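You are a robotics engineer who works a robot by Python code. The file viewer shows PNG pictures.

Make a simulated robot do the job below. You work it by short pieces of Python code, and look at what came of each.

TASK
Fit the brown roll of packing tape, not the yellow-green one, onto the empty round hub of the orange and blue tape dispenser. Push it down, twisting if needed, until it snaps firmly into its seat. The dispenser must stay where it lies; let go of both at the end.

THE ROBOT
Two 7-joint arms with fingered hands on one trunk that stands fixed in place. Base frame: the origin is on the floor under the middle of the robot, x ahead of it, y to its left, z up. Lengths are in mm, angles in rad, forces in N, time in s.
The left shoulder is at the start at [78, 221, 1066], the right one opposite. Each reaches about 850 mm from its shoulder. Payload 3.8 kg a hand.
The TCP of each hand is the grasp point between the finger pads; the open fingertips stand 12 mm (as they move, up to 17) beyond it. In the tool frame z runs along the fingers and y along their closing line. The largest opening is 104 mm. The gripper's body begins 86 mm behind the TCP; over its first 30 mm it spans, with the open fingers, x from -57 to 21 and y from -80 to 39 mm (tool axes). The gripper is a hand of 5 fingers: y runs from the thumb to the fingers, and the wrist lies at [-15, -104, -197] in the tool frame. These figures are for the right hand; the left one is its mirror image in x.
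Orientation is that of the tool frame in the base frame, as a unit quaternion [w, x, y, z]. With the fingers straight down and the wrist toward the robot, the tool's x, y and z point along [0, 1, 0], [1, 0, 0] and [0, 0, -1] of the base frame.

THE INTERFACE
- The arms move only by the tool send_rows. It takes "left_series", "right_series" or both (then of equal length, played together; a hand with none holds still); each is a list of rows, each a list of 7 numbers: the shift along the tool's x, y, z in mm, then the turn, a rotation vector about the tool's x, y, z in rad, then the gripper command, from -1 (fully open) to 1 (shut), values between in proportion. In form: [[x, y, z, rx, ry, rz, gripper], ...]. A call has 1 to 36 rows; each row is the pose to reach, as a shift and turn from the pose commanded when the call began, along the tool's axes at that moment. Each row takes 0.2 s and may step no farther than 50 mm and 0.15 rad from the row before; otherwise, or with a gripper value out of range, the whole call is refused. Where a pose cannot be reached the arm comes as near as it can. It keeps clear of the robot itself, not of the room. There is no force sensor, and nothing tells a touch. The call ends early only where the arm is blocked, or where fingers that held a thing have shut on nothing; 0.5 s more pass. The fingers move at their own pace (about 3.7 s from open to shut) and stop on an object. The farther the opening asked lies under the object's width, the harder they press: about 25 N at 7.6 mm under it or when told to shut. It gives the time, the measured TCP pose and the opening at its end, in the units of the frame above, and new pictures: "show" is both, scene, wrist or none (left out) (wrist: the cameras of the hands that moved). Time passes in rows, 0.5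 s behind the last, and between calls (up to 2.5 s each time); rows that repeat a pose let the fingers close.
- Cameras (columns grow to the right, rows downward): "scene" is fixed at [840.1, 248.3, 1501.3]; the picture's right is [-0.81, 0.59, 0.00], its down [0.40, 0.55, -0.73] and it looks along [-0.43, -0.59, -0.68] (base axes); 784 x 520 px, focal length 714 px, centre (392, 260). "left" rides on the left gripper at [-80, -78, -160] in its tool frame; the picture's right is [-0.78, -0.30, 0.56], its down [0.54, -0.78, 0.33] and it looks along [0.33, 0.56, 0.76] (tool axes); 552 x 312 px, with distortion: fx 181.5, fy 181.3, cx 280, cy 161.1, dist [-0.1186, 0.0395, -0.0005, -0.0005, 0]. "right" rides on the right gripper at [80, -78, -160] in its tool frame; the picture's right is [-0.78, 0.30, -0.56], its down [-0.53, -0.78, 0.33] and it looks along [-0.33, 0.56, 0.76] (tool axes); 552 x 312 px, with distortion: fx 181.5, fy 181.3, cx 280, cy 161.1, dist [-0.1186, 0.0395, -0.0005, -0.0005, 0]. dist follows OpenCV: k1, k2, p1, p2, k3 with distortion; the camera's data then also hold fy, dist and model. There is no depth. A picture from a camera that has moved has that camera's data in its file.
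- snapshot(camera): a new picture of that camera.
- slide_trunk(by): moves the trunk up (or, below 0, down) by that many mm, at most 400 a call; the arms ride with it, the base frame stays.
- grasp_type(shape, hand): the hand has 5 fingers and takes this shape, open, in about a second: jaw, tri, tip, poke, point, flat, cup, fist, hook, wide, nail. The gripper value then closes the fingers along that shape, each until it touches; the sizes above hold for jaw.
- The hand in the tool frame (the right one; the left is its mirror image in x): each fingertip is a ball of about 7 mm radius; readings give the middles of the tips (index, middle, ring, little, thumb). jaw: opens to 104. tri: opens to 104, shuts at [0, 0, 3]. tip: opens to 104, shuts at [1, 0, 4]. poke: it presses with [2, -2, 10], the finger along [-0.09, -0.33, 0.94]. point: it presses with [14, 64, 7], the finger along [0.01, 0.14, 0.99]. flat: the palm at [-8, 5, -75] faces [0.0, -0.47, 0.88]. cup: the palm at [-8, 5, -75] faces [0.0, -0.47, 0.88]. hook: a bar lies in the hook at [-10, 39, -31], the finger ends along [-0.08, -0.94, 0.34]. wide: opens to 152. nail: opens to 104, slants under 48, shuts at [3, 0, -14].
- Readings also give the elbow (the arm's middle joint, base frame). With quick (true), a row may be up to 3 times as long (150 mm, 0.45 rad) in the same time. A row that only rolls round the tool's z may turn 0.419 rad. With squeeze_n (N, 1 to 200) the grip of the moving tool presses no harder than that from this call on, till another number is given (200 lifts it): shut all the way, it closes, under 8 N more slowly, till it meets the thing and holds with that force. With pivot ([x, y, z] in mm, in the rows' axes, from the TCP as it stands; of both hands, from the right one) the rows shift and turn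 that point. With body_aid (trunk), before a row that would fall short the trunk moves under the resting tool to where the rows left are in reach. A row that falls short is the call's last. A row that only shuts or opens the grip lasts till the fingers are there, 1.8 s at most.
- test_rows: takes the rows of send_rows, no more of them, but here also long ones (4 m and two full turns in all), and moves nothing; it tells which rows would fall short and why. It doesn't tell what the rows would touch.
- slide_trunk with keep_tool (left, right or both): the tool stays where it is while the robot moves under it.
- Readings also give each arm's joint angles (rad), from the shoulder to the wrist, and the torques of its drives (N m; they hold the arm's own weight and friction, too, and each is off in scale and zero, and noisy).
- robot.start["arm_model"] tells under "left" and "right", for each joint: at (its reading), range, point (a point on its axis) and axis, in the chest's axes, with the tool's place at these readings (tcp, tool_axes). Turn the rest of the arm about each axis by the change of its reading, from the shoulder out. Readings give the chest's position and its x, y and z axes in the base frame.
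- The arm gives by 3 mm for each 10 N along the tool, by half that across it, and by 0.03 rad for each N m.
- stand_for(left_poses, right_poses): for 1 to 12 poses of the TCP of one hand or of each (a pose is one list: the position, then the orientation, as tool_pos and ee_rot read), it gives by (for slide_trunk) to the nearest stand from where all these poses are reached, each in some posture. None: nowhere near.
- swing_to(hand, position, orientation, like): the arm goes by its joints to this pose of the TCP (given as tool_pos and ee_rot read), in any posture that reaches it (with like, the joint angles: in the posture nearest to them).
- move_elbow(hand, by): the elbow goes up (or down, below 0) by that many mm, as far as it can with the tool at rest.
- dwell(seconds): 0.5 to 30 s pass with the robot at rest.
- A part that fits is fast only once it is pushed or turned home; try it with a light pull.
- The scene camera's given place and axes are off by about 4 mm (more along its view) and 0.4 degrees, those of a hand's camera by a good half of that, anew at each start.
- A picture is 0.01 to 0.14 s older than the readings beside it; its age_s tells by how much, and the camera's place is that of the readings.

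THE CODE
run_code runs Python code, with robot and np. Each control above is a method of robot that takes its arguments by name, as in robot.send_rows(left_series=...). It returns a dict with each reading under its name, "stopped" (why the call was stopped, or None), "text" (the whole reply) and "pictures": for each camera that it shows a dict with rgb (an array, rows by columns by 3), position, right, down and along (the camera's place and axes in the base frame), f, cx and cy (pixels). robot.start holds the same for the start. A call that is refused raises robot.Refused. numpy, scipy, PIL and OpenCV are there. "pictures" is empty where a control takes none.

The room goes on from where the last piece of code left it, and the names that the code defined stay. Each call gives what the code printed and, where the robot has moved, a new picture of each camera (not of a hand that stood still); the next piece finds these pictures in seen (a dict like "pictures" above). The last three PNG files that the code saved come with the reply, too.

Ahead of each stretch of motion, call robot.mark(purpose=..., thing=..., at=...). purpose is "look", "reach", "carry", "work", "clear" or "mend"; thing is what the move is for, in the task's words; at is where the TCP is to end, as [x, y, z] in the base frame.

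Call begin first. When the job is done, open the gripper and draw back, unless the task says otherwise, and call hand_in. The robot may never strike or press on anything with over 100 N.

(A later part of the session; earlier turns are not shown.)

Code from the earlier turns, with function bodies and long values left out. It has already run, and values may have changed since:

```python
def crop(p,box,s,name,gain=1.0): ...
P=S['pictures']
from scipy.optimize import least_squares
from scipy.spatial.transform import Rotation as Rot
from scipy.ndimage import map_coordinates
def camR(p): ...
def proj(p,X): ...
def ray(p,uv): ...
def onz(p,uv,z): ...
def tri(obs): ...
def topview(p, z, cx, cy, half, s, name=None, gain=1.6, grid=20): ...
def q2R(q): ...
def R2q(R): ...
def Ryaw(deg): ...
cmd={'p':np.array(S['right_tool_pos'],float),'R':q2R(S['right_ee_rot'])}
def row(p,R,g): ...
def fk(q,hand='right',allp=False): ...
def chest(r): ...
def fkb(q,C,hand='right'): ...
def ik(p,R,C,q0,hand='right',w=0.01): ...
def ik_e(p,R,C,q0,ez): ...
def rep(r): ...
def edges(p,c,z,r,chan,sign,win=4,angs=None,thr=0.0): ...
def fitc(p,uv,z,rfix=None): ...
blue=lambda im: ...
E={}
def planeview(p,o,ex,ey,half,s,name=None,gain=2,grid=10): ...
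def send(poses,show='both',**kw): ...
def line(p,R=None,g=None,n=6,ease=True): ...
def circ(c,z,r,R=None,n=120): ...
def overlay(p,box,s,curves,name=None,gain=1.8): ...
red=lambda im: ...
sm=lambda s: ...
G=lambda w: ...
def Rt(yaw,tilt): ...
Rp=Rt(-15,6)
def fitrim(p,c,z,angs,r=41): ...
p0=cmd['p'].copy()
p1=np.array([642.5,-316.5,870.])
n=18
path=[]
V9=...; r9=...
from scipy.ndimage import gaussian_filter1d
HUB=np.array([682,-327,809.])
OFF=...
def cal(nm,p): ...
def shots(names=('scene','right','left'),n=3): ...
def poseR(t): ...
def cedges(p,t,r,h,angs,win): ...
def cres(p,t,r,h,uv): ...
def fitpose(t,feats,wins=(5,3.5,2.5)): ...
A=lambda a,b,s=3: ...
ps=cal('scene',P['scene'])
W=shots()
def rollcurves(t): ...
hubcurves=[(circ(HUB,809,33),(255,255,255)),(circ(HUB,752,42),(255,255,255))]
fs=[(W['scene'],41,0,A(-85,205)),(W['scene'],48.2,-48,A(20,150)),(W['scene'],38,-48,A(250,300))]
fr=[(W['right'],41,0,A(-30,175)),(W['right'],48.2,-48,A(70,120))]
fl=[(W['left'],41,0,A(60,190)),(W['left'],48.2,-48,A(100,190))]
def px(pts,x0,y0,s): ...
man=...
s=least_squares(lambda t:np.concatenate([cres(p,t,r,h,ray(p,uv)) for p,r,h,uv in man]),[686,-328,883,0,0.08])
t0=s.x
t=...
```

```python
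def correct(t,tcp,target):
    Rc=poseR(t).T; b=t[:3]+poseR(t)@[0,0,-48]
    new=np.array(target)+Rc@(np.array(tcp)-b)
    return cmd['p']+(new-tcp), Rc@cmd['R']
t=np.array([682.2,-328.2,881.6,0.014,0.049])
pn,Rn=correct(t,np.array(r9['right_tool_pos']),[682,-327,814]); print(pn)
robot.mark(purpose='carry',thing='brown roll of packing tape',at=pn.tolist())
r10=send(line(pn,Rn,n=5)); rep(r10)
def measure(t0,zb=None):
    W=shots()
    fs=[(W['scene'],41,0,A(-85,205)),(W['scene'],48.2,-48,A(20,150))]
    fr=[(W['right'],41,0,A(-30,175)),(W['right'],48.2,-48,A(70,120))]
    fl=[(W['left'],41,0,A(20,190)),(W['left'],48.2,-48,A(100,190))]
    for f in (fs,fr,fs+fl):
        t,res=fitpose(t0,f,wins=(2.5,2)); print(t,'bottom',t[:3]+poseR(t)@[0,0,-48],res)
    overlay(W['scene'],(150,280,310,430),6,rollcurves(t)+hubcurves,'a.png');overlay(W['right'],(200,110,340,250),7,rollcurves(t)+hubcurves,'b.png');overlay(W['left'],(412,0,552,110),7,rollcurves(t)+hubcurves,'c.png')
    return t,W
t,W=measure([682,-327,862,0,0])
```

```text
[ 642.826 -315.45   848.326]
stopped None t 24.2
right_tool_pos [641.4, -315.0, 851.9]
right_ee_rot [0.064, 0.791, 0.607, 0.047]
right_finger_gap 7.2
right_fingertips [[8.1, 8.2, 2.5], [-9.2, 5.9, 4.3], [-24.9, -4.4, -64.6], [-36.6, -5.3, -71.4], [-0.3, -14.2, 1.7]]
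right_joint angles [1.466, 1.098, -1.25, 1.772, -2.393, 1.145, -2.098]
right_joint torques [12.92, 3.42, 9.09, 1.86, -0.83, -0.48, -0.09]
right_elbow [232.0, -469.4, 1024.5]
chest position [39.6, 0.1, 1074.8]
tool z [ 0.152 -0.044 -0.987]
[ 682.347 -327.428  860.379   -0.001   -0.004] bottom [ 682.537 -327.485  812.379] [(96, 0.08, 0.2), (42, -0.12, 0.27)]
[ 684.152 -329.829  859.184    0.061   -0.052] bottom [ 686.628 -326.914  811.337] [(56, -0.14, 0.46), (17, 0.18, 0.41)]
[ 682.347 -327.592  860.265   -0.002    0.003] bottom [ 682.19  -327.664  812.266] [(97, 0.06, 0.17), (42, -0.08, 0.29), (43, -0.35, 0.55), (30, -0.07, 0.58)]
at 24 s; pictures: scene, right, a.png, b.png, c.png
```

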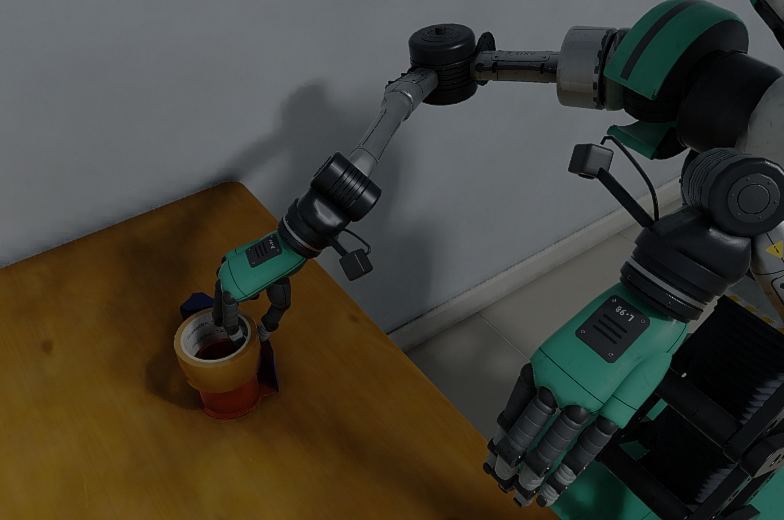

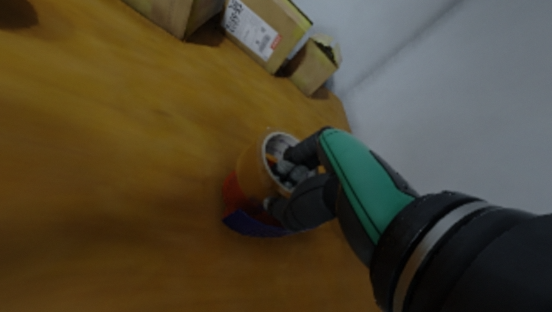

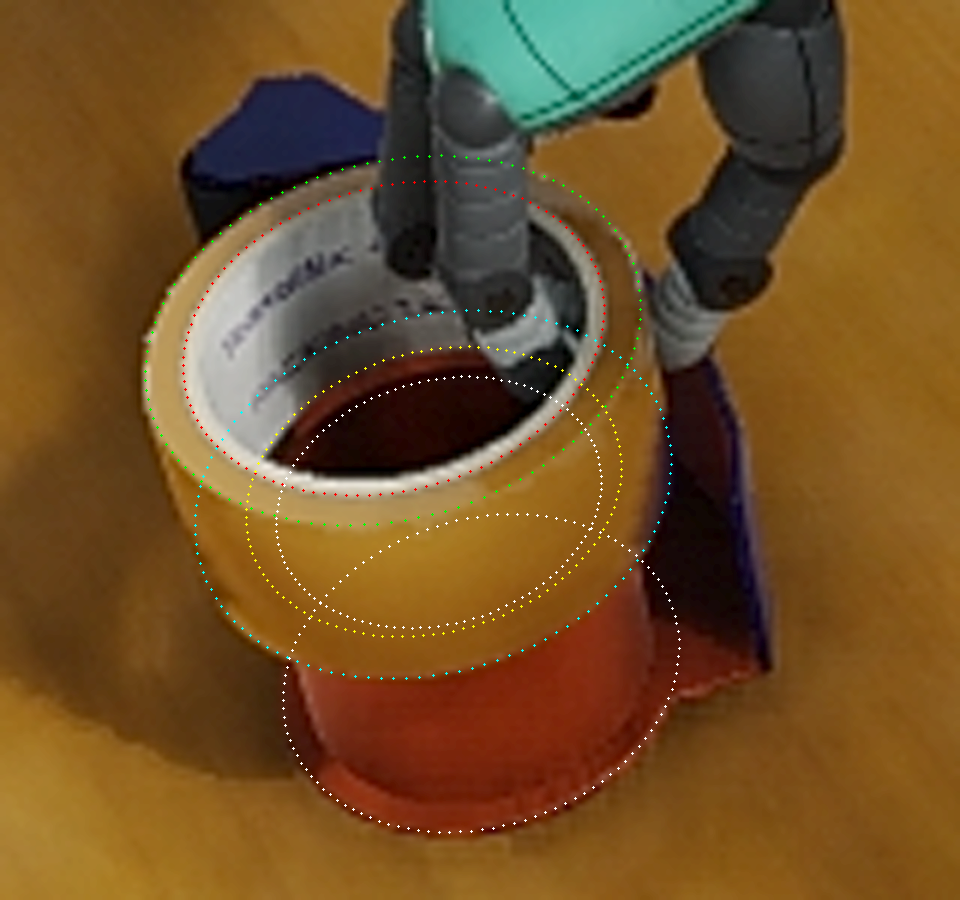

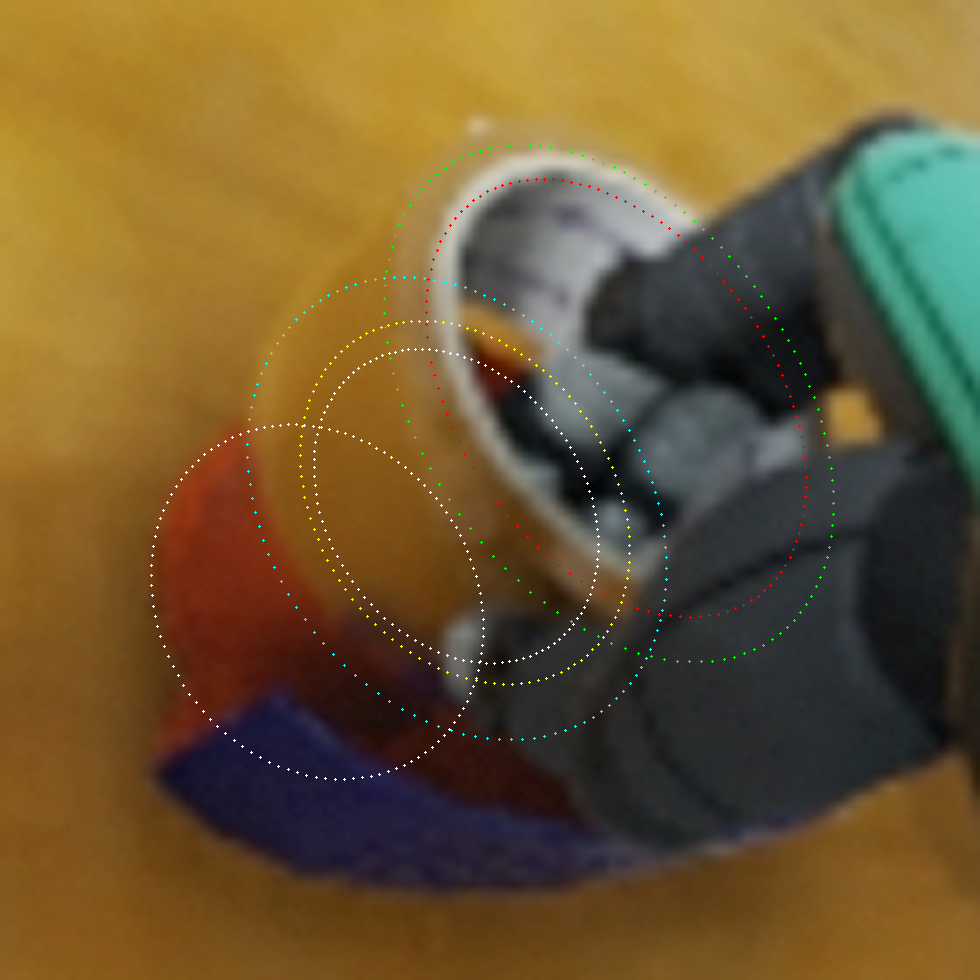

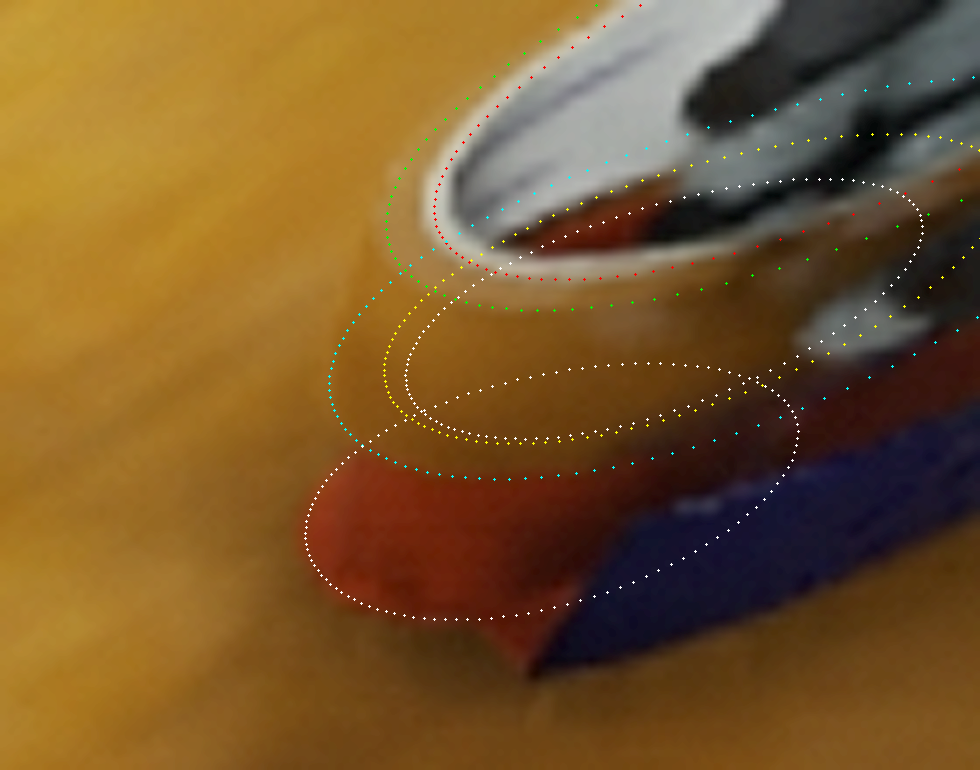

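```python
pn=cmd['p']+[-0.2,0.5,-23]
robot.mark(purpose='work',thing='brown roll onto the hub',at=pn.tolist())
r11=send(line(pn,n=9)); rep(r11)
t,W=measure([682,-327,837.5,0,0])
```

```text
stopped None t 26.4
right_tool_pos [641.6, -314.6, 827.1]
right_ee_rot [0.063, 0.791, 0.607, 0.046]
right_finger_gap 6.8
right_fingertips [[8.1, 8.2, 2.5], [-8.5, 6.1, 3.4], [-24.9, -4.4, -64.6], [-36.6, -5.3, -71.4], [-0.3, -14.2, 1.7]]
right_joint angles [1.428, 1.096, -1.267, 1.768, -2.435, 1.108, -2.065]
right_joint torques [13.07, 3.54, 9.13, 2.37, -0.73, -0.59, -0.1]
right_elbow [223.3, -463.8, 1013.2]
chest position [39.7, -0.0, 1074.8]
tool z [ 0.149 -0.044 -0.988]
[ 680.604 -332.232  832.789    0.004    0.024] bottom [ 679.437 -332.056  784.803] [(71, -0.28, 0.66), (42, 0.19, 0.6)]
[ 685.532 -329.801  834.342   -0.004   -0.025] bottom [ 686.709 -329.98   786.357] [(66, 0.01, 0.39), (17, -0.01, 0.41)]
[ 680.305 -325.648  839.652   -0.035   -0.03 ] bottom [ 681.732 -327.321  791.703] [(60, -0.09, 0.1), (40, -0.17, 0.39), (48, 0.21, 0.42), (27, 0.18, 0.54)]
at 26 s; pictures: scene, right, a.png, b.png, c.png
```

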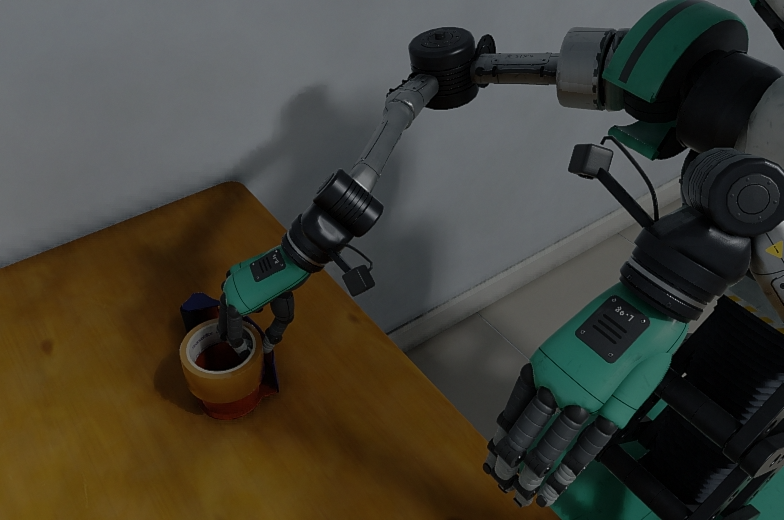

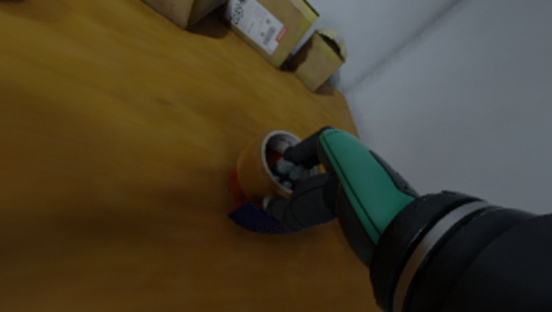

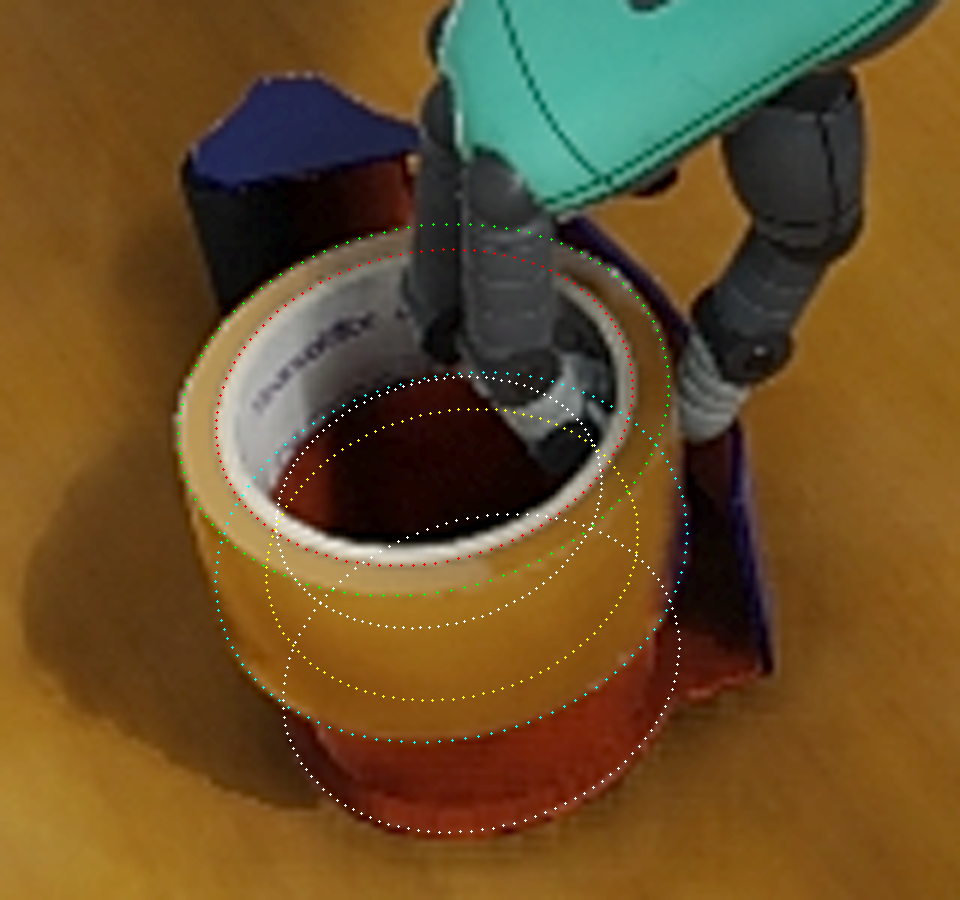

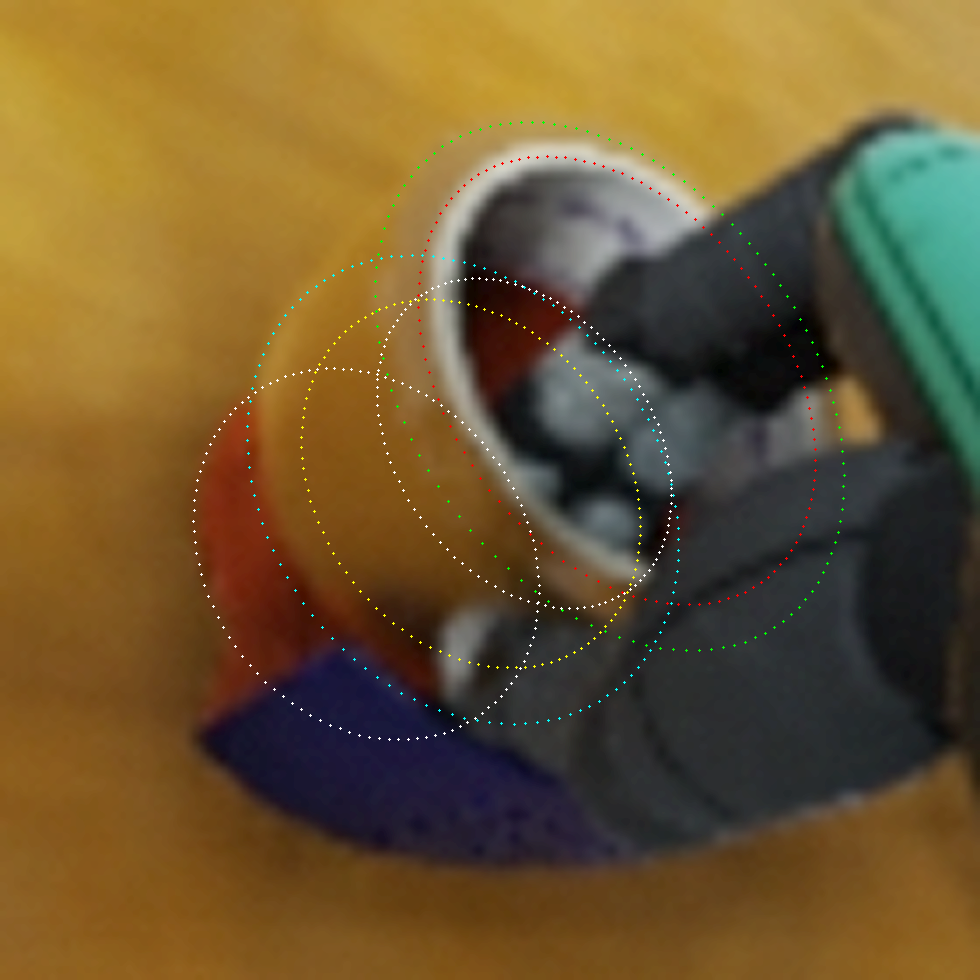

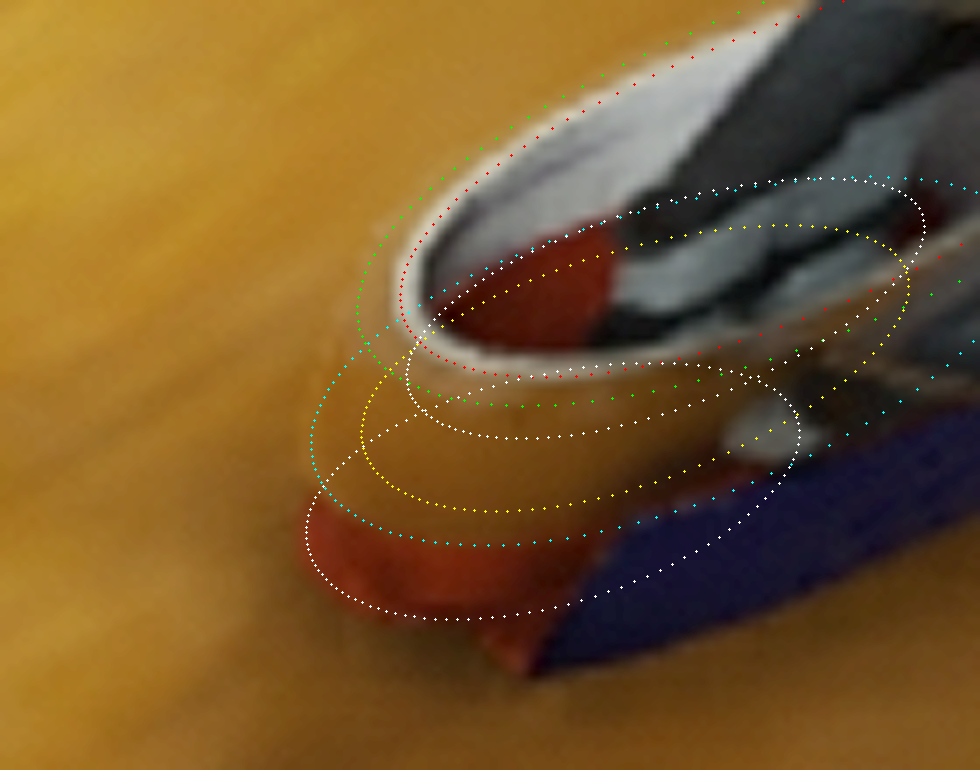

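```python
p0=cmd['p'].copy(); Rs=cmd['R'].copy(); Re=Ryaw(-62); p1=np.array([682,-327,862.])
rv=Rot.from_matrix(Rs.T@Re).as_rotvec()
path=[(p0,Rs,G(24))]; n=14
for i in range(1,n+1):
    sl=sm((i-3)/(n-3)); z=p0[2]+(p1[2]-p0[2])*sm(i/5)
    path.append((np.r_[p0[:2]+(p1[:2]-p0[:2])*sl,z],Rs@Rot.from_rotvec(rv*sl).as_matrix(),G(24+(74-24)*np.clip((i-4)/9,0,1))))
tt=robot.test_rows(right_series=[row(*x) for x in path]+[row([682,-327,775],Re,G(74))]); print(tt['text'])
if 'every row' in tt['text']:
    robot.mark(purpose='reach',thing="brown roll's top rim",at=p1.tolist())
    r12=send(path); rep(r12)
    W=shots()
    overlay(W['scene'],(150,280,310,430),6,[],'a.png');overlay(W['right'],(200,110,340,250),7,[],'b.png');_=overlay(W['left'],(412,0,552,110),7,[],'c.png')
```

```text
every row is in reach
right fingertips at the last pose, as now bent (base frame): [[692.0, -330.0, 774.0], [677.0, -336.0, 774.0], [658.0, -335.0, 842.0], [647.0, -339.0, 848.0], [675.0, -314.0, 775.0]]
stopped None t 30.6
right_tool_pos [681.2, -327.7, 862.4]
right_ee_rot [0.0, 0.97, 0.243, 0.0]
right_finger_gap 72.8
right_fingertips [[8.6, 43.8, 4.2], [-8.5, 43.7, 3.0], [-25.3, -6.3, -55.9], [-37.6, -8.3, -62.2], [0.0, -45.2, 3.3]]
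right_joint angles [1.6, 0.667, -1.229, 1.236, -2.45, 1.7, -1.628]
right_joint torques [16.85, 1.32, 6.67, 2.18, -0.75, 0.01, -0.11]
right_elbow [320.3, -379.2, 1023.3]
chest position [39.4, 0.2, 1074.8]
tool z [ 0.  0. -1.]
at 31 s; pictures: scene, right, a.png, b.png, c.png
```

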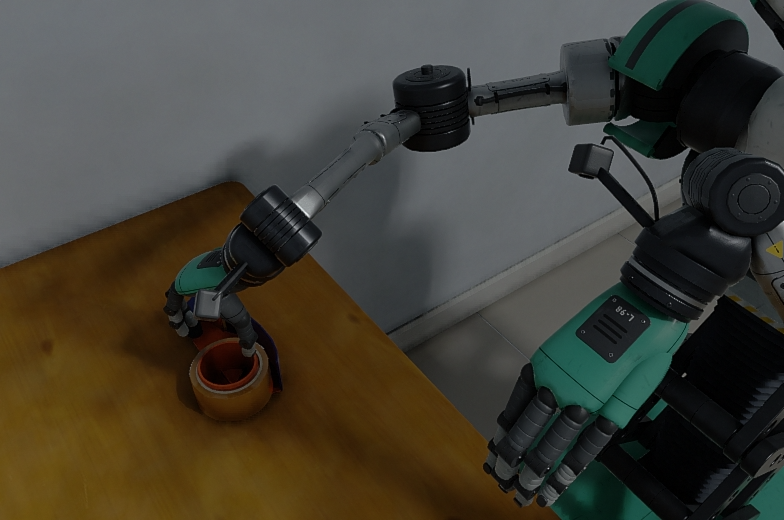

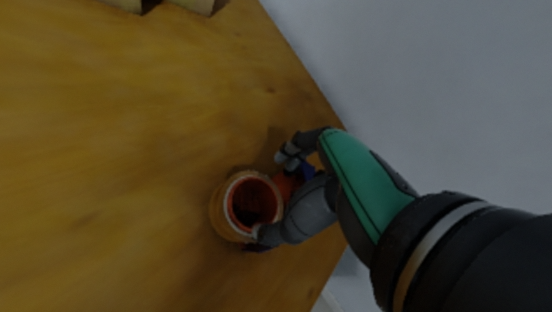

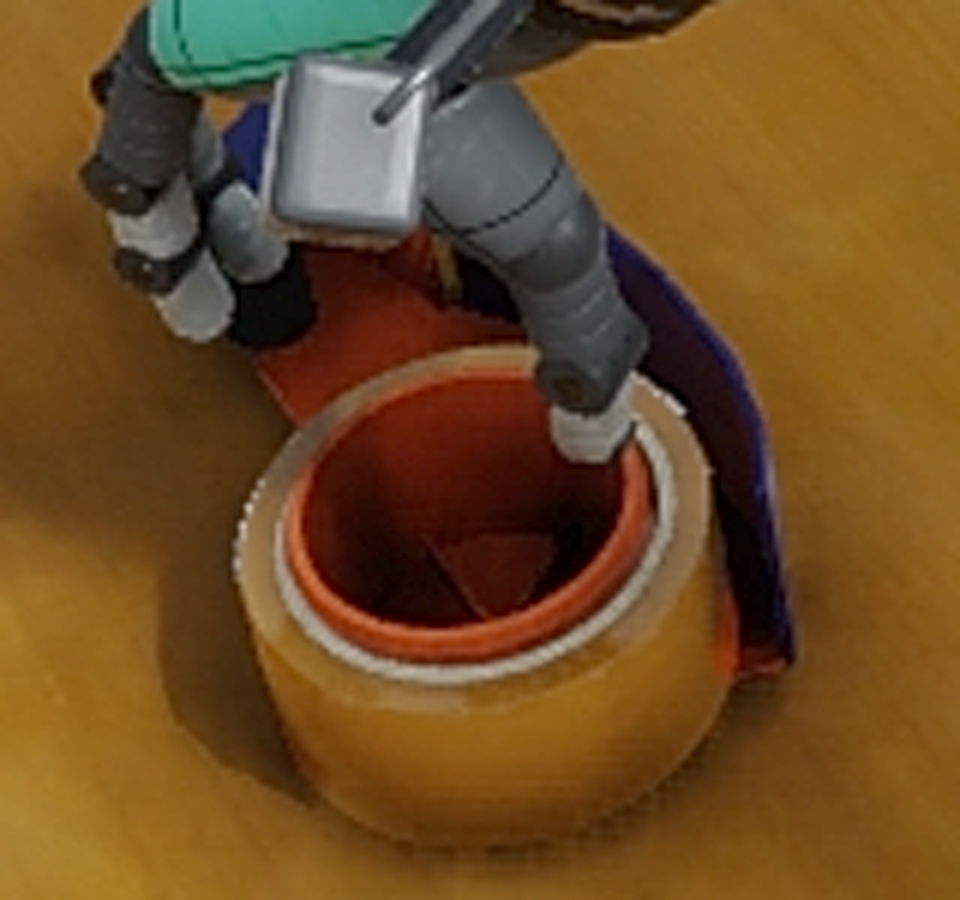

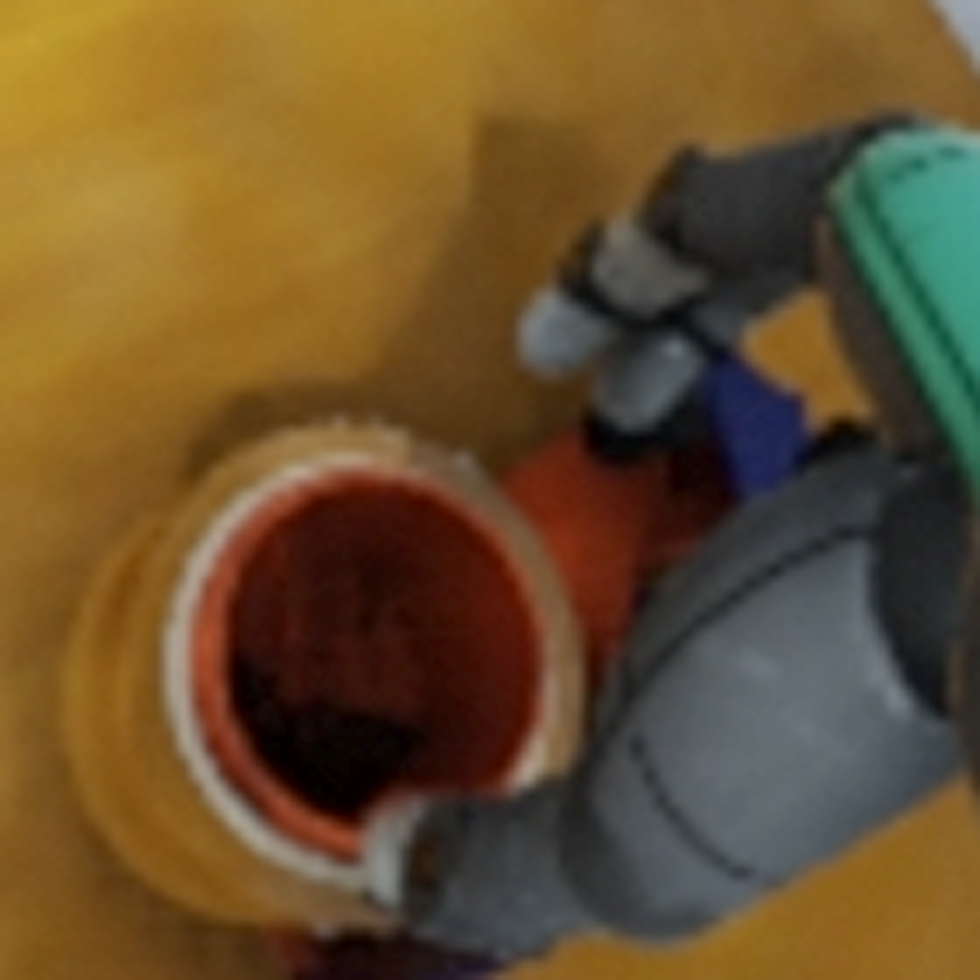

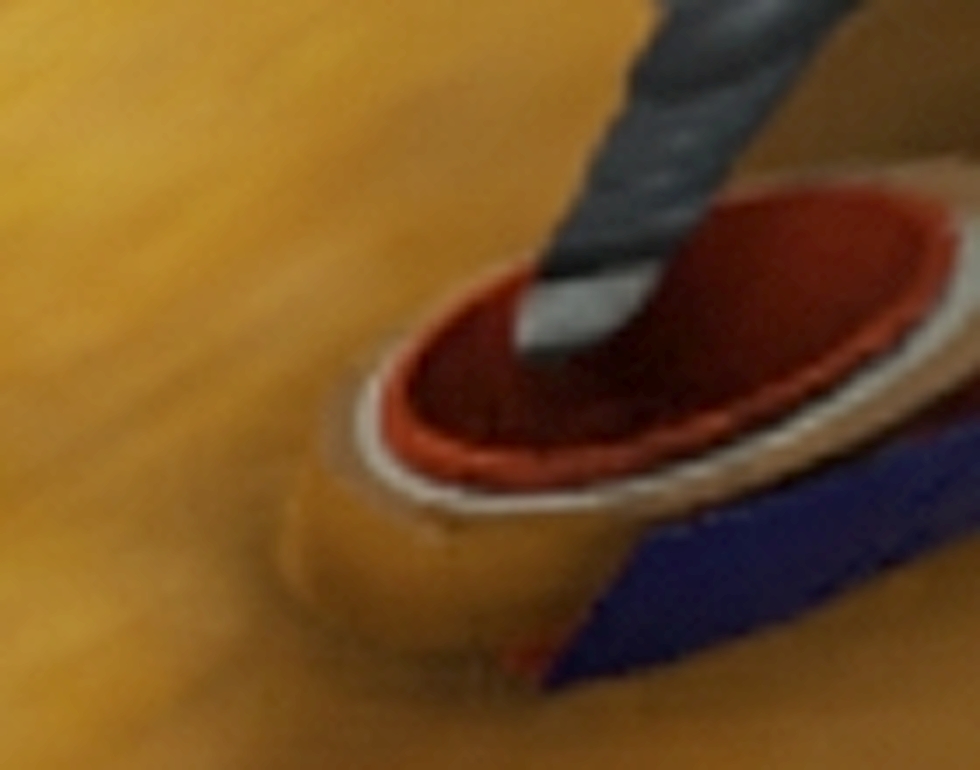

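```python
def seat(W,c0=(678,-329),names=('scene','right','left'),draw=True,z0=803):
    out={}
    for nm,ha,ra in [('scene',A(-100,165),A(-5,165,2)),('right',np.r_[A(-170,105)],A(-40,105,2)),('left',np.r_[A(75,215),A(-110,-10)],A(60,200,2))]:
        if nm not in names: continue
        p=W[nm]; c=c0
        for it in range(4):
            uv=edges(p,c,809,33,red,1,win=4-.4*it,angs=ha); h,e=fitc(p,uv,809); c=h[:2]
        z=z0
        for it in range(4):
            uv=edges(p,c,z,41,blue,-1,win=3.5-.4*it,angs=ra)
            z=least_squares(lambda z:np.linalg.norm(onz(p,uv,z[0])[:,:2]-c,axis=1)-41,[z],loss='soft_l1',f_scale=.3).x[0]
        print(nm,'hub',h,round(e,2),'roll top z',round(z,2),'free fit',fitc(p,uv,z)); out[nm]=(c,z)
    return out
W12=W; s12=seat(W)
c,z=s12['scene']
overlay(W['scene'],(175,325,295,430),8,rollcurves(np.r_[c,z,0,0])+[(circ(c,809,33),(255,255,255)),(circ(c,752,42),(255,255,255))],'a.png')
# hub height from the start picture
ps=cal('scene',P['scene'])
for zb in (750,752,754,756):
    uv=edges(ps,HUB,752,42,lambda im:im[...,1]/(im[...,0]+5),1,win=4,angs=A(10,135)); print(zb,fitc(ps,uv,zb))
```

```text
scene hub [ 677.933 -323.868   32.996] 0.14 roll top z 801.37 free fit (array([ 676.873, -323.248,   40.668]), np.float64(0.1474242012061069))
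right hub [ 679.056 -328.445   32.74 ] 0.31 roll top z 802.23 free fit (array([ 677.809, -328.891,   41.787]), np.float64(0.16652894222320214))
left hub [ 678.039 -324.18    33.015] 0.51 roll top z 798.28 free fit (array([ 676.854, -325.052,   41.176]), np.float64(0.21214426470224268))
750 (array([ 683.785, -325.193,   39.975]), np.float64(0.25532943356091664))
752 (array([ 684.209, -323.658,   39.868]), np.float64(0.2546551659526344))
754 (array([ 684.633, -322.122,   39.762]), np.float64(0.2539808329344879))
756 (array([ 685.058, -320.587,   39.655]), np.float64(0.2533064101973892))
at 31 s; pictures: a.png
```

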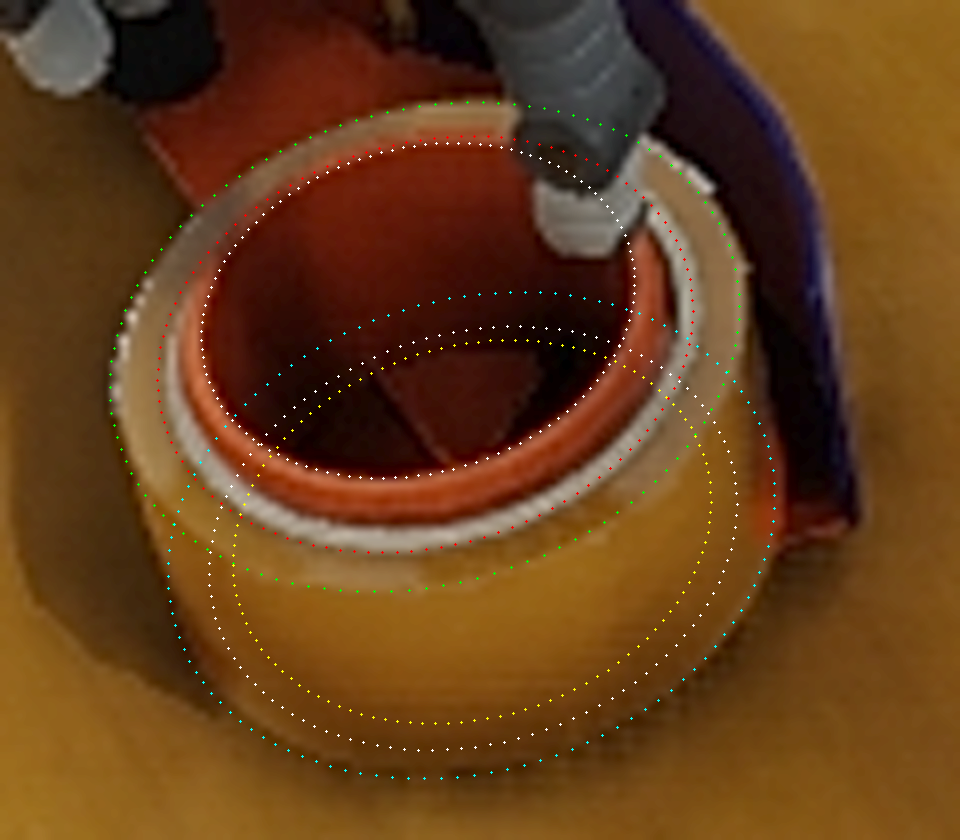

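```python
def tipsb(r,usecmd=True):
    p,R=(cmd['p'],cmd['R']) if usecmd else (np.array(r['right_tool_pos']),q2R(r['right_ee_rot']))
    return (np.array(r['right_fingertips'])@R.T+p)[[0,1,4]]
def ball(p,X,r=7):
    d=X-p['position']; d/=np.linalg.norm(d); u=np.cross(d,[0,0,1]);u/=np.linalg.norm(u);v=np.cross(d,u); a=np.linspace(0,6.283,50)[:,None]
    return X+r*(np.cos(a)*u+np.sin(a)*v)
T=tipsb(r12); print(T)
overlay(W['scene'],(160,300,270,375),10,[(ball(W['scene'],X),(0,255,0)) for X in T],'a.png')
overlay(W['left'],(470,15,530,65),14,[(ball(W['left'],X),(0,255,0)) for X in T],'b.png')
_=overlay(W['right'],(235,135,325,255),8,[(ball(W['right'],X),(0,255,0)) for X in tipsb(r12,False)],'c.png')
```

```text
[[ 710.156 -361.636  857.8  ]
 [ 695.011 -369.575  859.   ]
 [ 660.78  -287.091  858.7  ]]
at 31 s; pictures: a.png, b.png, c.png
```

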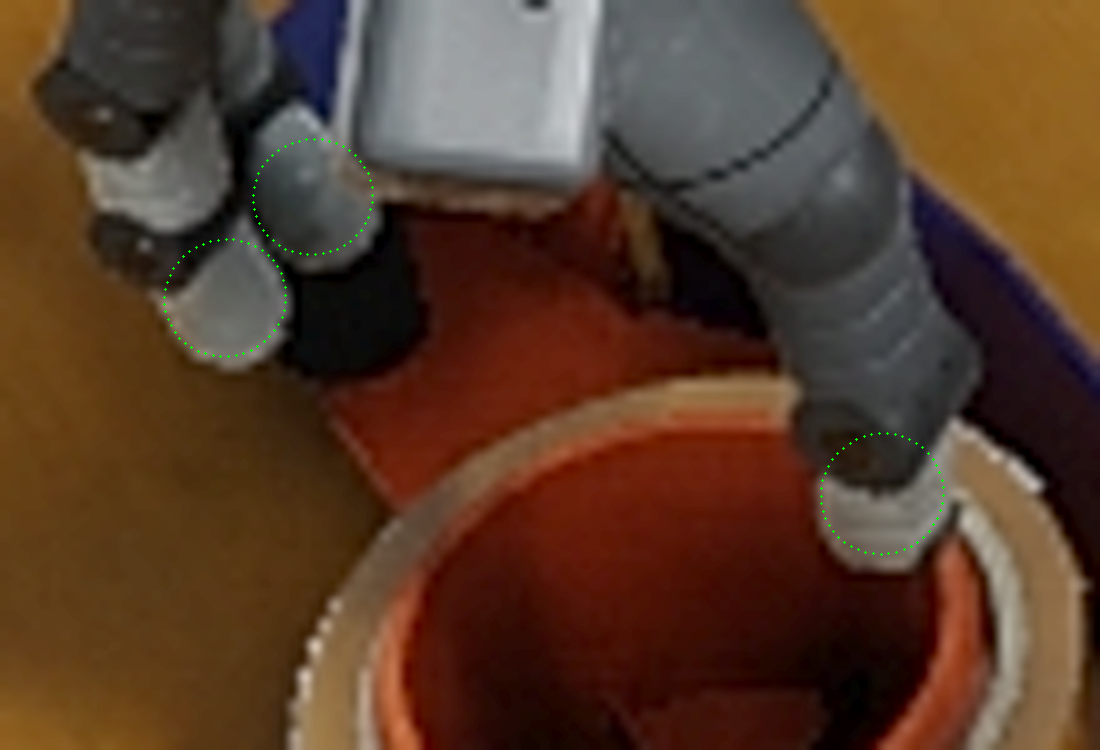

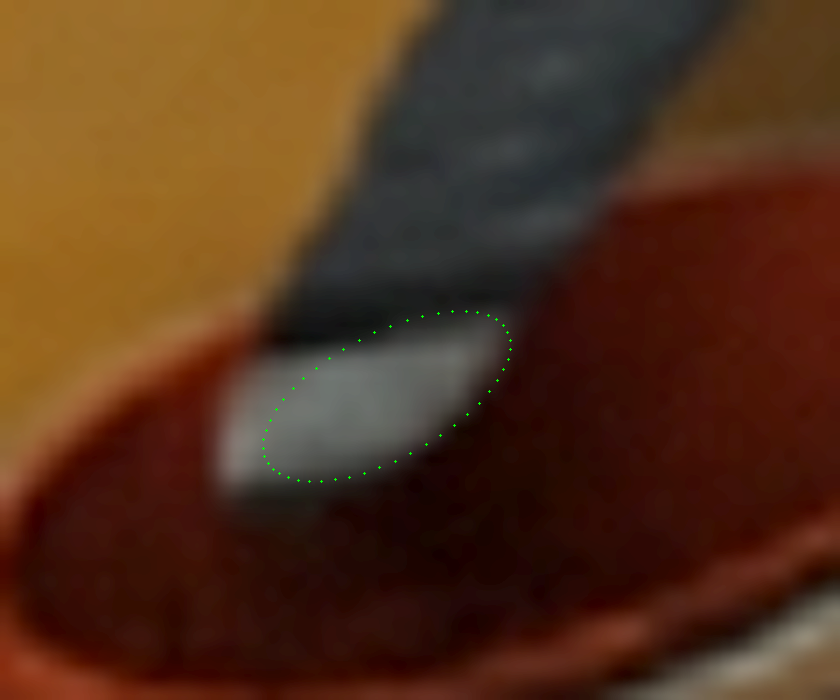

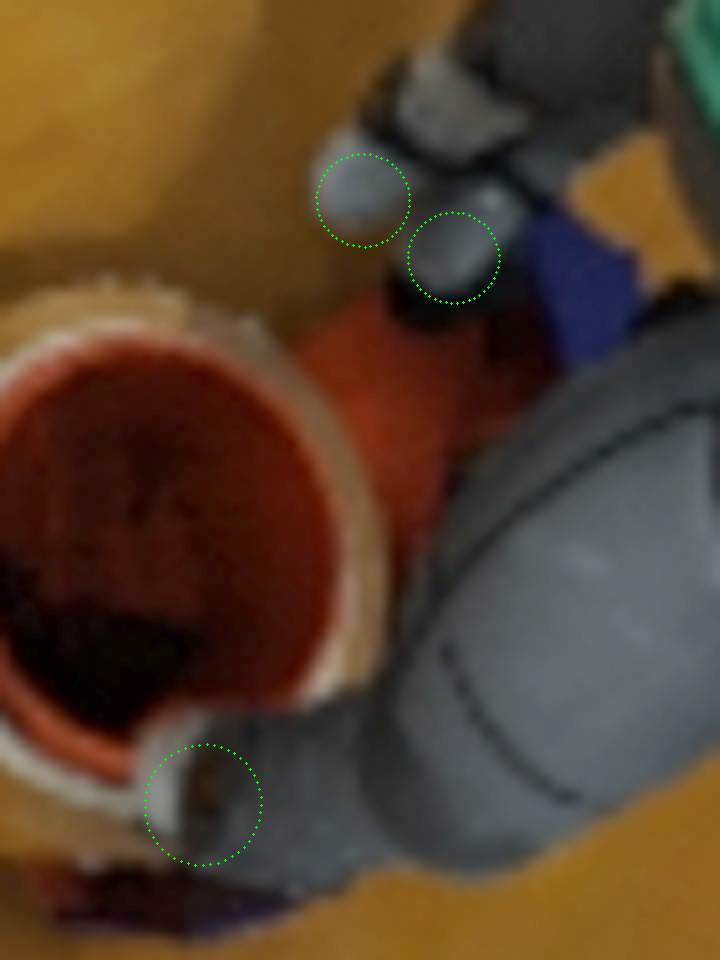

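```python
pn=np.array([678.2,-324.9,815.])
robot.mark(purpose='reach',thing="brown roll's top rim",at=pn.tolist())
p0=cmd['p'].copy(); n=8
path=[(np.r_[p0[:2]+(pn[:2]-p0[:2])*sm(i/5),p0[2]+(pn[2]-p0[2])*sm(i/n)],cmd['R'],cmd['g']) for i in range(1,n+1)]
r13=send(path); rep(r13)
def views(W):
    overlay(W['scene'],(170,315,300,430),8,[],'a.png');overlay(W['right'],(210,120,340,260),7,[],'b.png');overlay(W['left'],(432,0,552,110),8,[],'c.png')
W13=shots(); views(W13)
```

```text
stopped None t 32.4
right_tool_pos [677.2, -323.9, 818.5]
right_ee_rot [0.001, 0.97, 0.244, 0.001]
right_finger_gap 72.8
right_fingertips [[8.6, 43.8, 4.2], [-8.5, 43.7, 3.0], [-25.3, -6.3, -55.9], [-37.6, -8.3, -62.2], [0.0, -45.2, 3.3]]
right_joint angles [1.529, 0.672, -1.258, 1.246, -2.471, 1.635, -1.571]
right_joint torques [16.28, 1.58, 6.73, 2.2, -0.72, -0.12, -0.12]
right_elbow [314.0, -380.3, 1005.8]
chest position [39.4, 0.2, 1074.8]
tool z [ 0.002 -0.001 -1.   ]
at 32 s; pictures: scene, right, a.png, b.png, c.png
```

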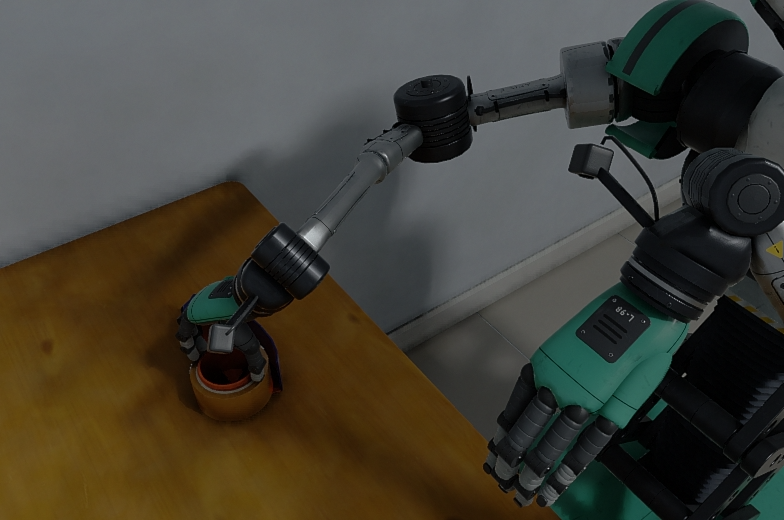

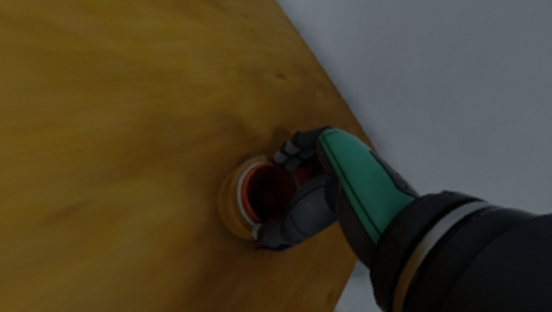

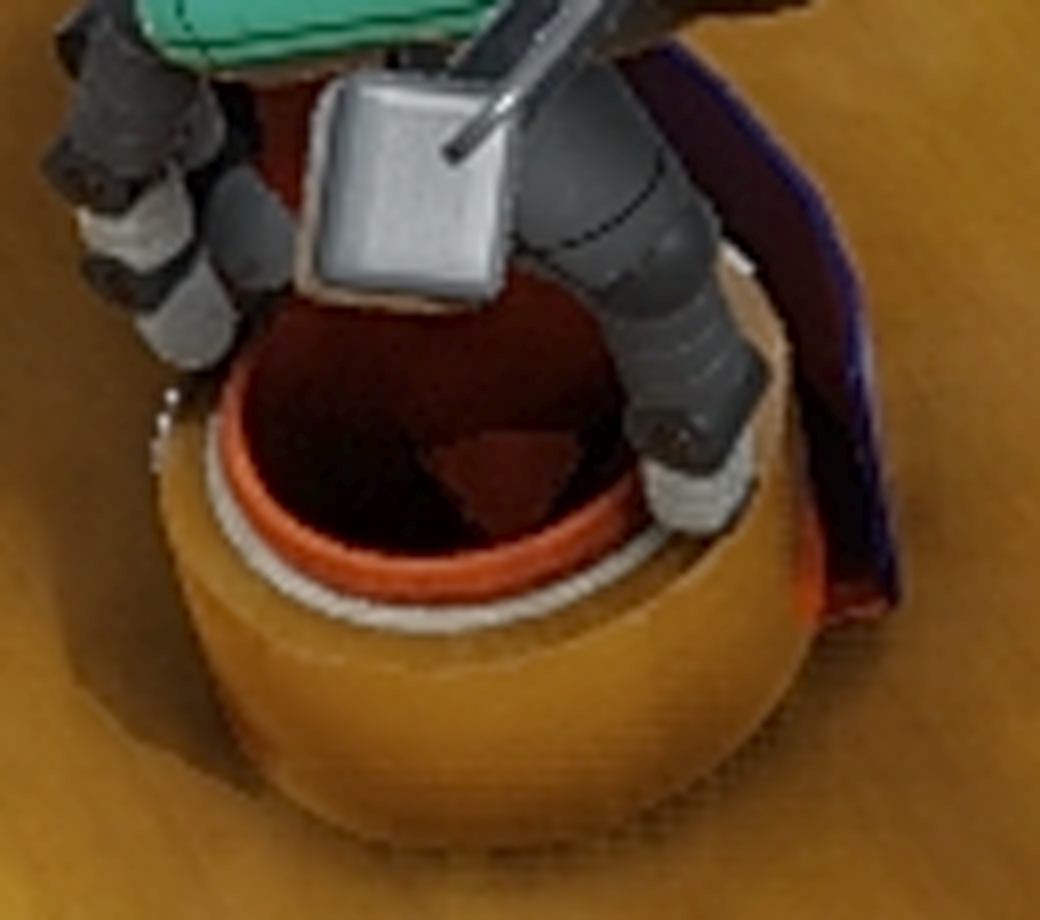

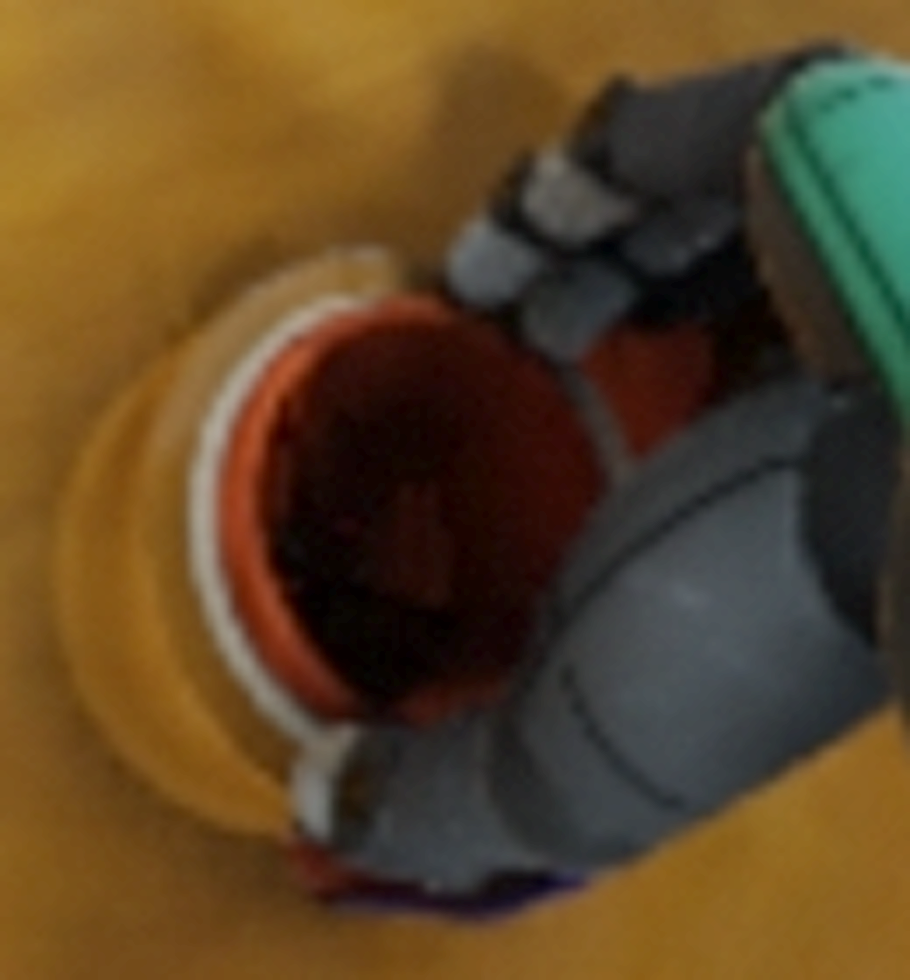

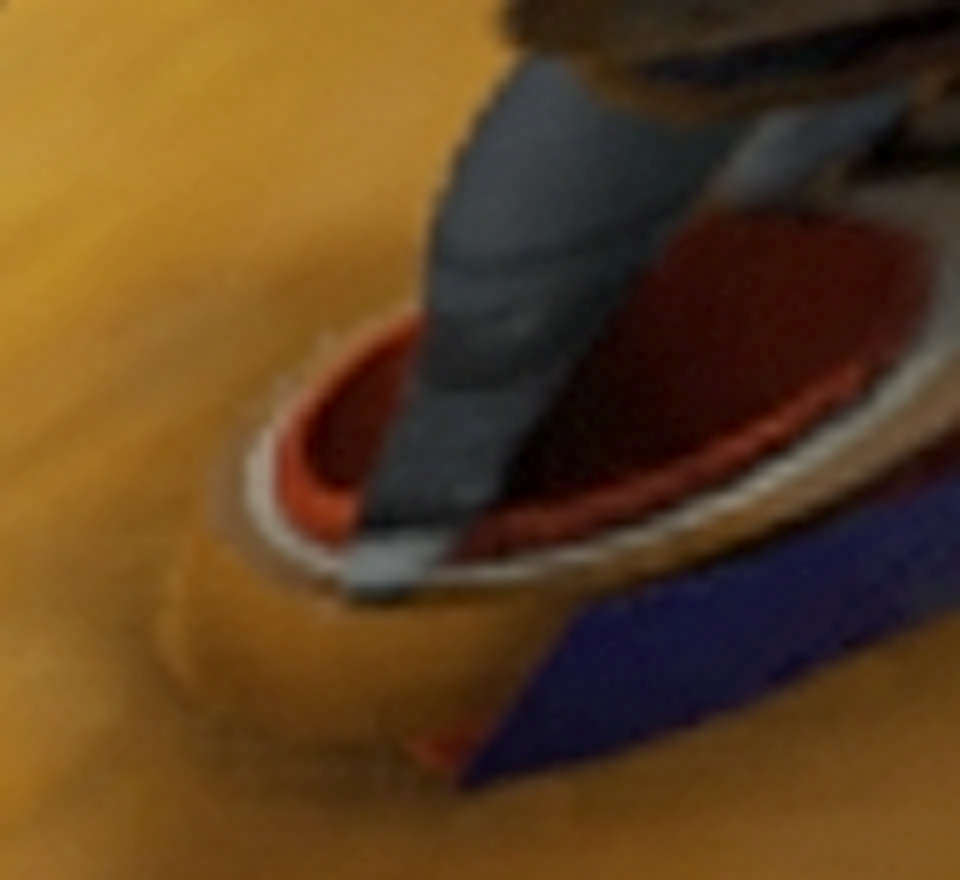

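```python
def force(r,ref):
    q=np.array(r['right_joint angles']); C=chest(r); a,B,_=fkb(q,C); J=[]
    for i in range(7):
        d=q.copy(); d[i]+=1e-4; J.append((fkb(d,C)[0]-a)/1e-4/1000)
    dt=np.array(r['right_joint torques'])-np.array(ref['right_joint torques'])
    F=np.linalg.lstsq(np.array(J),dt,rcond=None)[0]; return F,dt-np.array(J)@F
pn=np.array([678.2,-324.9,804.])
robot.mark(purpose='work',thing='brown roll, pushed down into its seat',at=pn.tolist())
r14=send(line(pn,n=6)); rep(r14); print('force',*force(r14,r13))
W14=shots(); views(W14); _=seat(W14,(678,-324),names=('scene','left'),z0=801)
```

```text
stopped None t 33.6
right_tool_pos [677.1, -324.2, 811.3]
right_ee_rot [0.006, 0.97, 0.245, 0.003]
right_finger_gap 72.6
right_fingertips [[8.6, 43.8, 4.2], [-9.1, 43.8, 3.1], [-25.3, -6.3, -55.9], [-37.6, -8.3, -62.2], [0.0, -45.2, 3.3]]
right_joint angles [1.518, 0.67, -1.265, 1.241, -2.484, 1.621, -1.562]
right_joint torques [11.78, 1.07, 4.27, 1.65, 0.4, 0.01, -0.13]
right_elbow [320.0, -380.6, 1003.8]
chest position [38.6, -0.2, 1074.7]
tool z [ 0.009 -0.01  -1.   ]
force [-0.642  0.52  -7.461] [ 0.141 -0.01  -0.206 -0.072  0.169 -0.019  0.08 ]
scene hub [ 678.189 -323.666   32.769] 0.19 roll top z 802.05 free fit (array([ 677.373, -322.464,   40.316]), np.float64(0.21385982472084564))
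left hub [ 675.674 -323.747   32.34 ] 0.74 roll top z 797.73 free fit (array([ 674.989, -324.074,   40.872]), np.float64(0.3814136800008896))
at 34 s; pictures: scene, right, a.png, b.png, c.png
```

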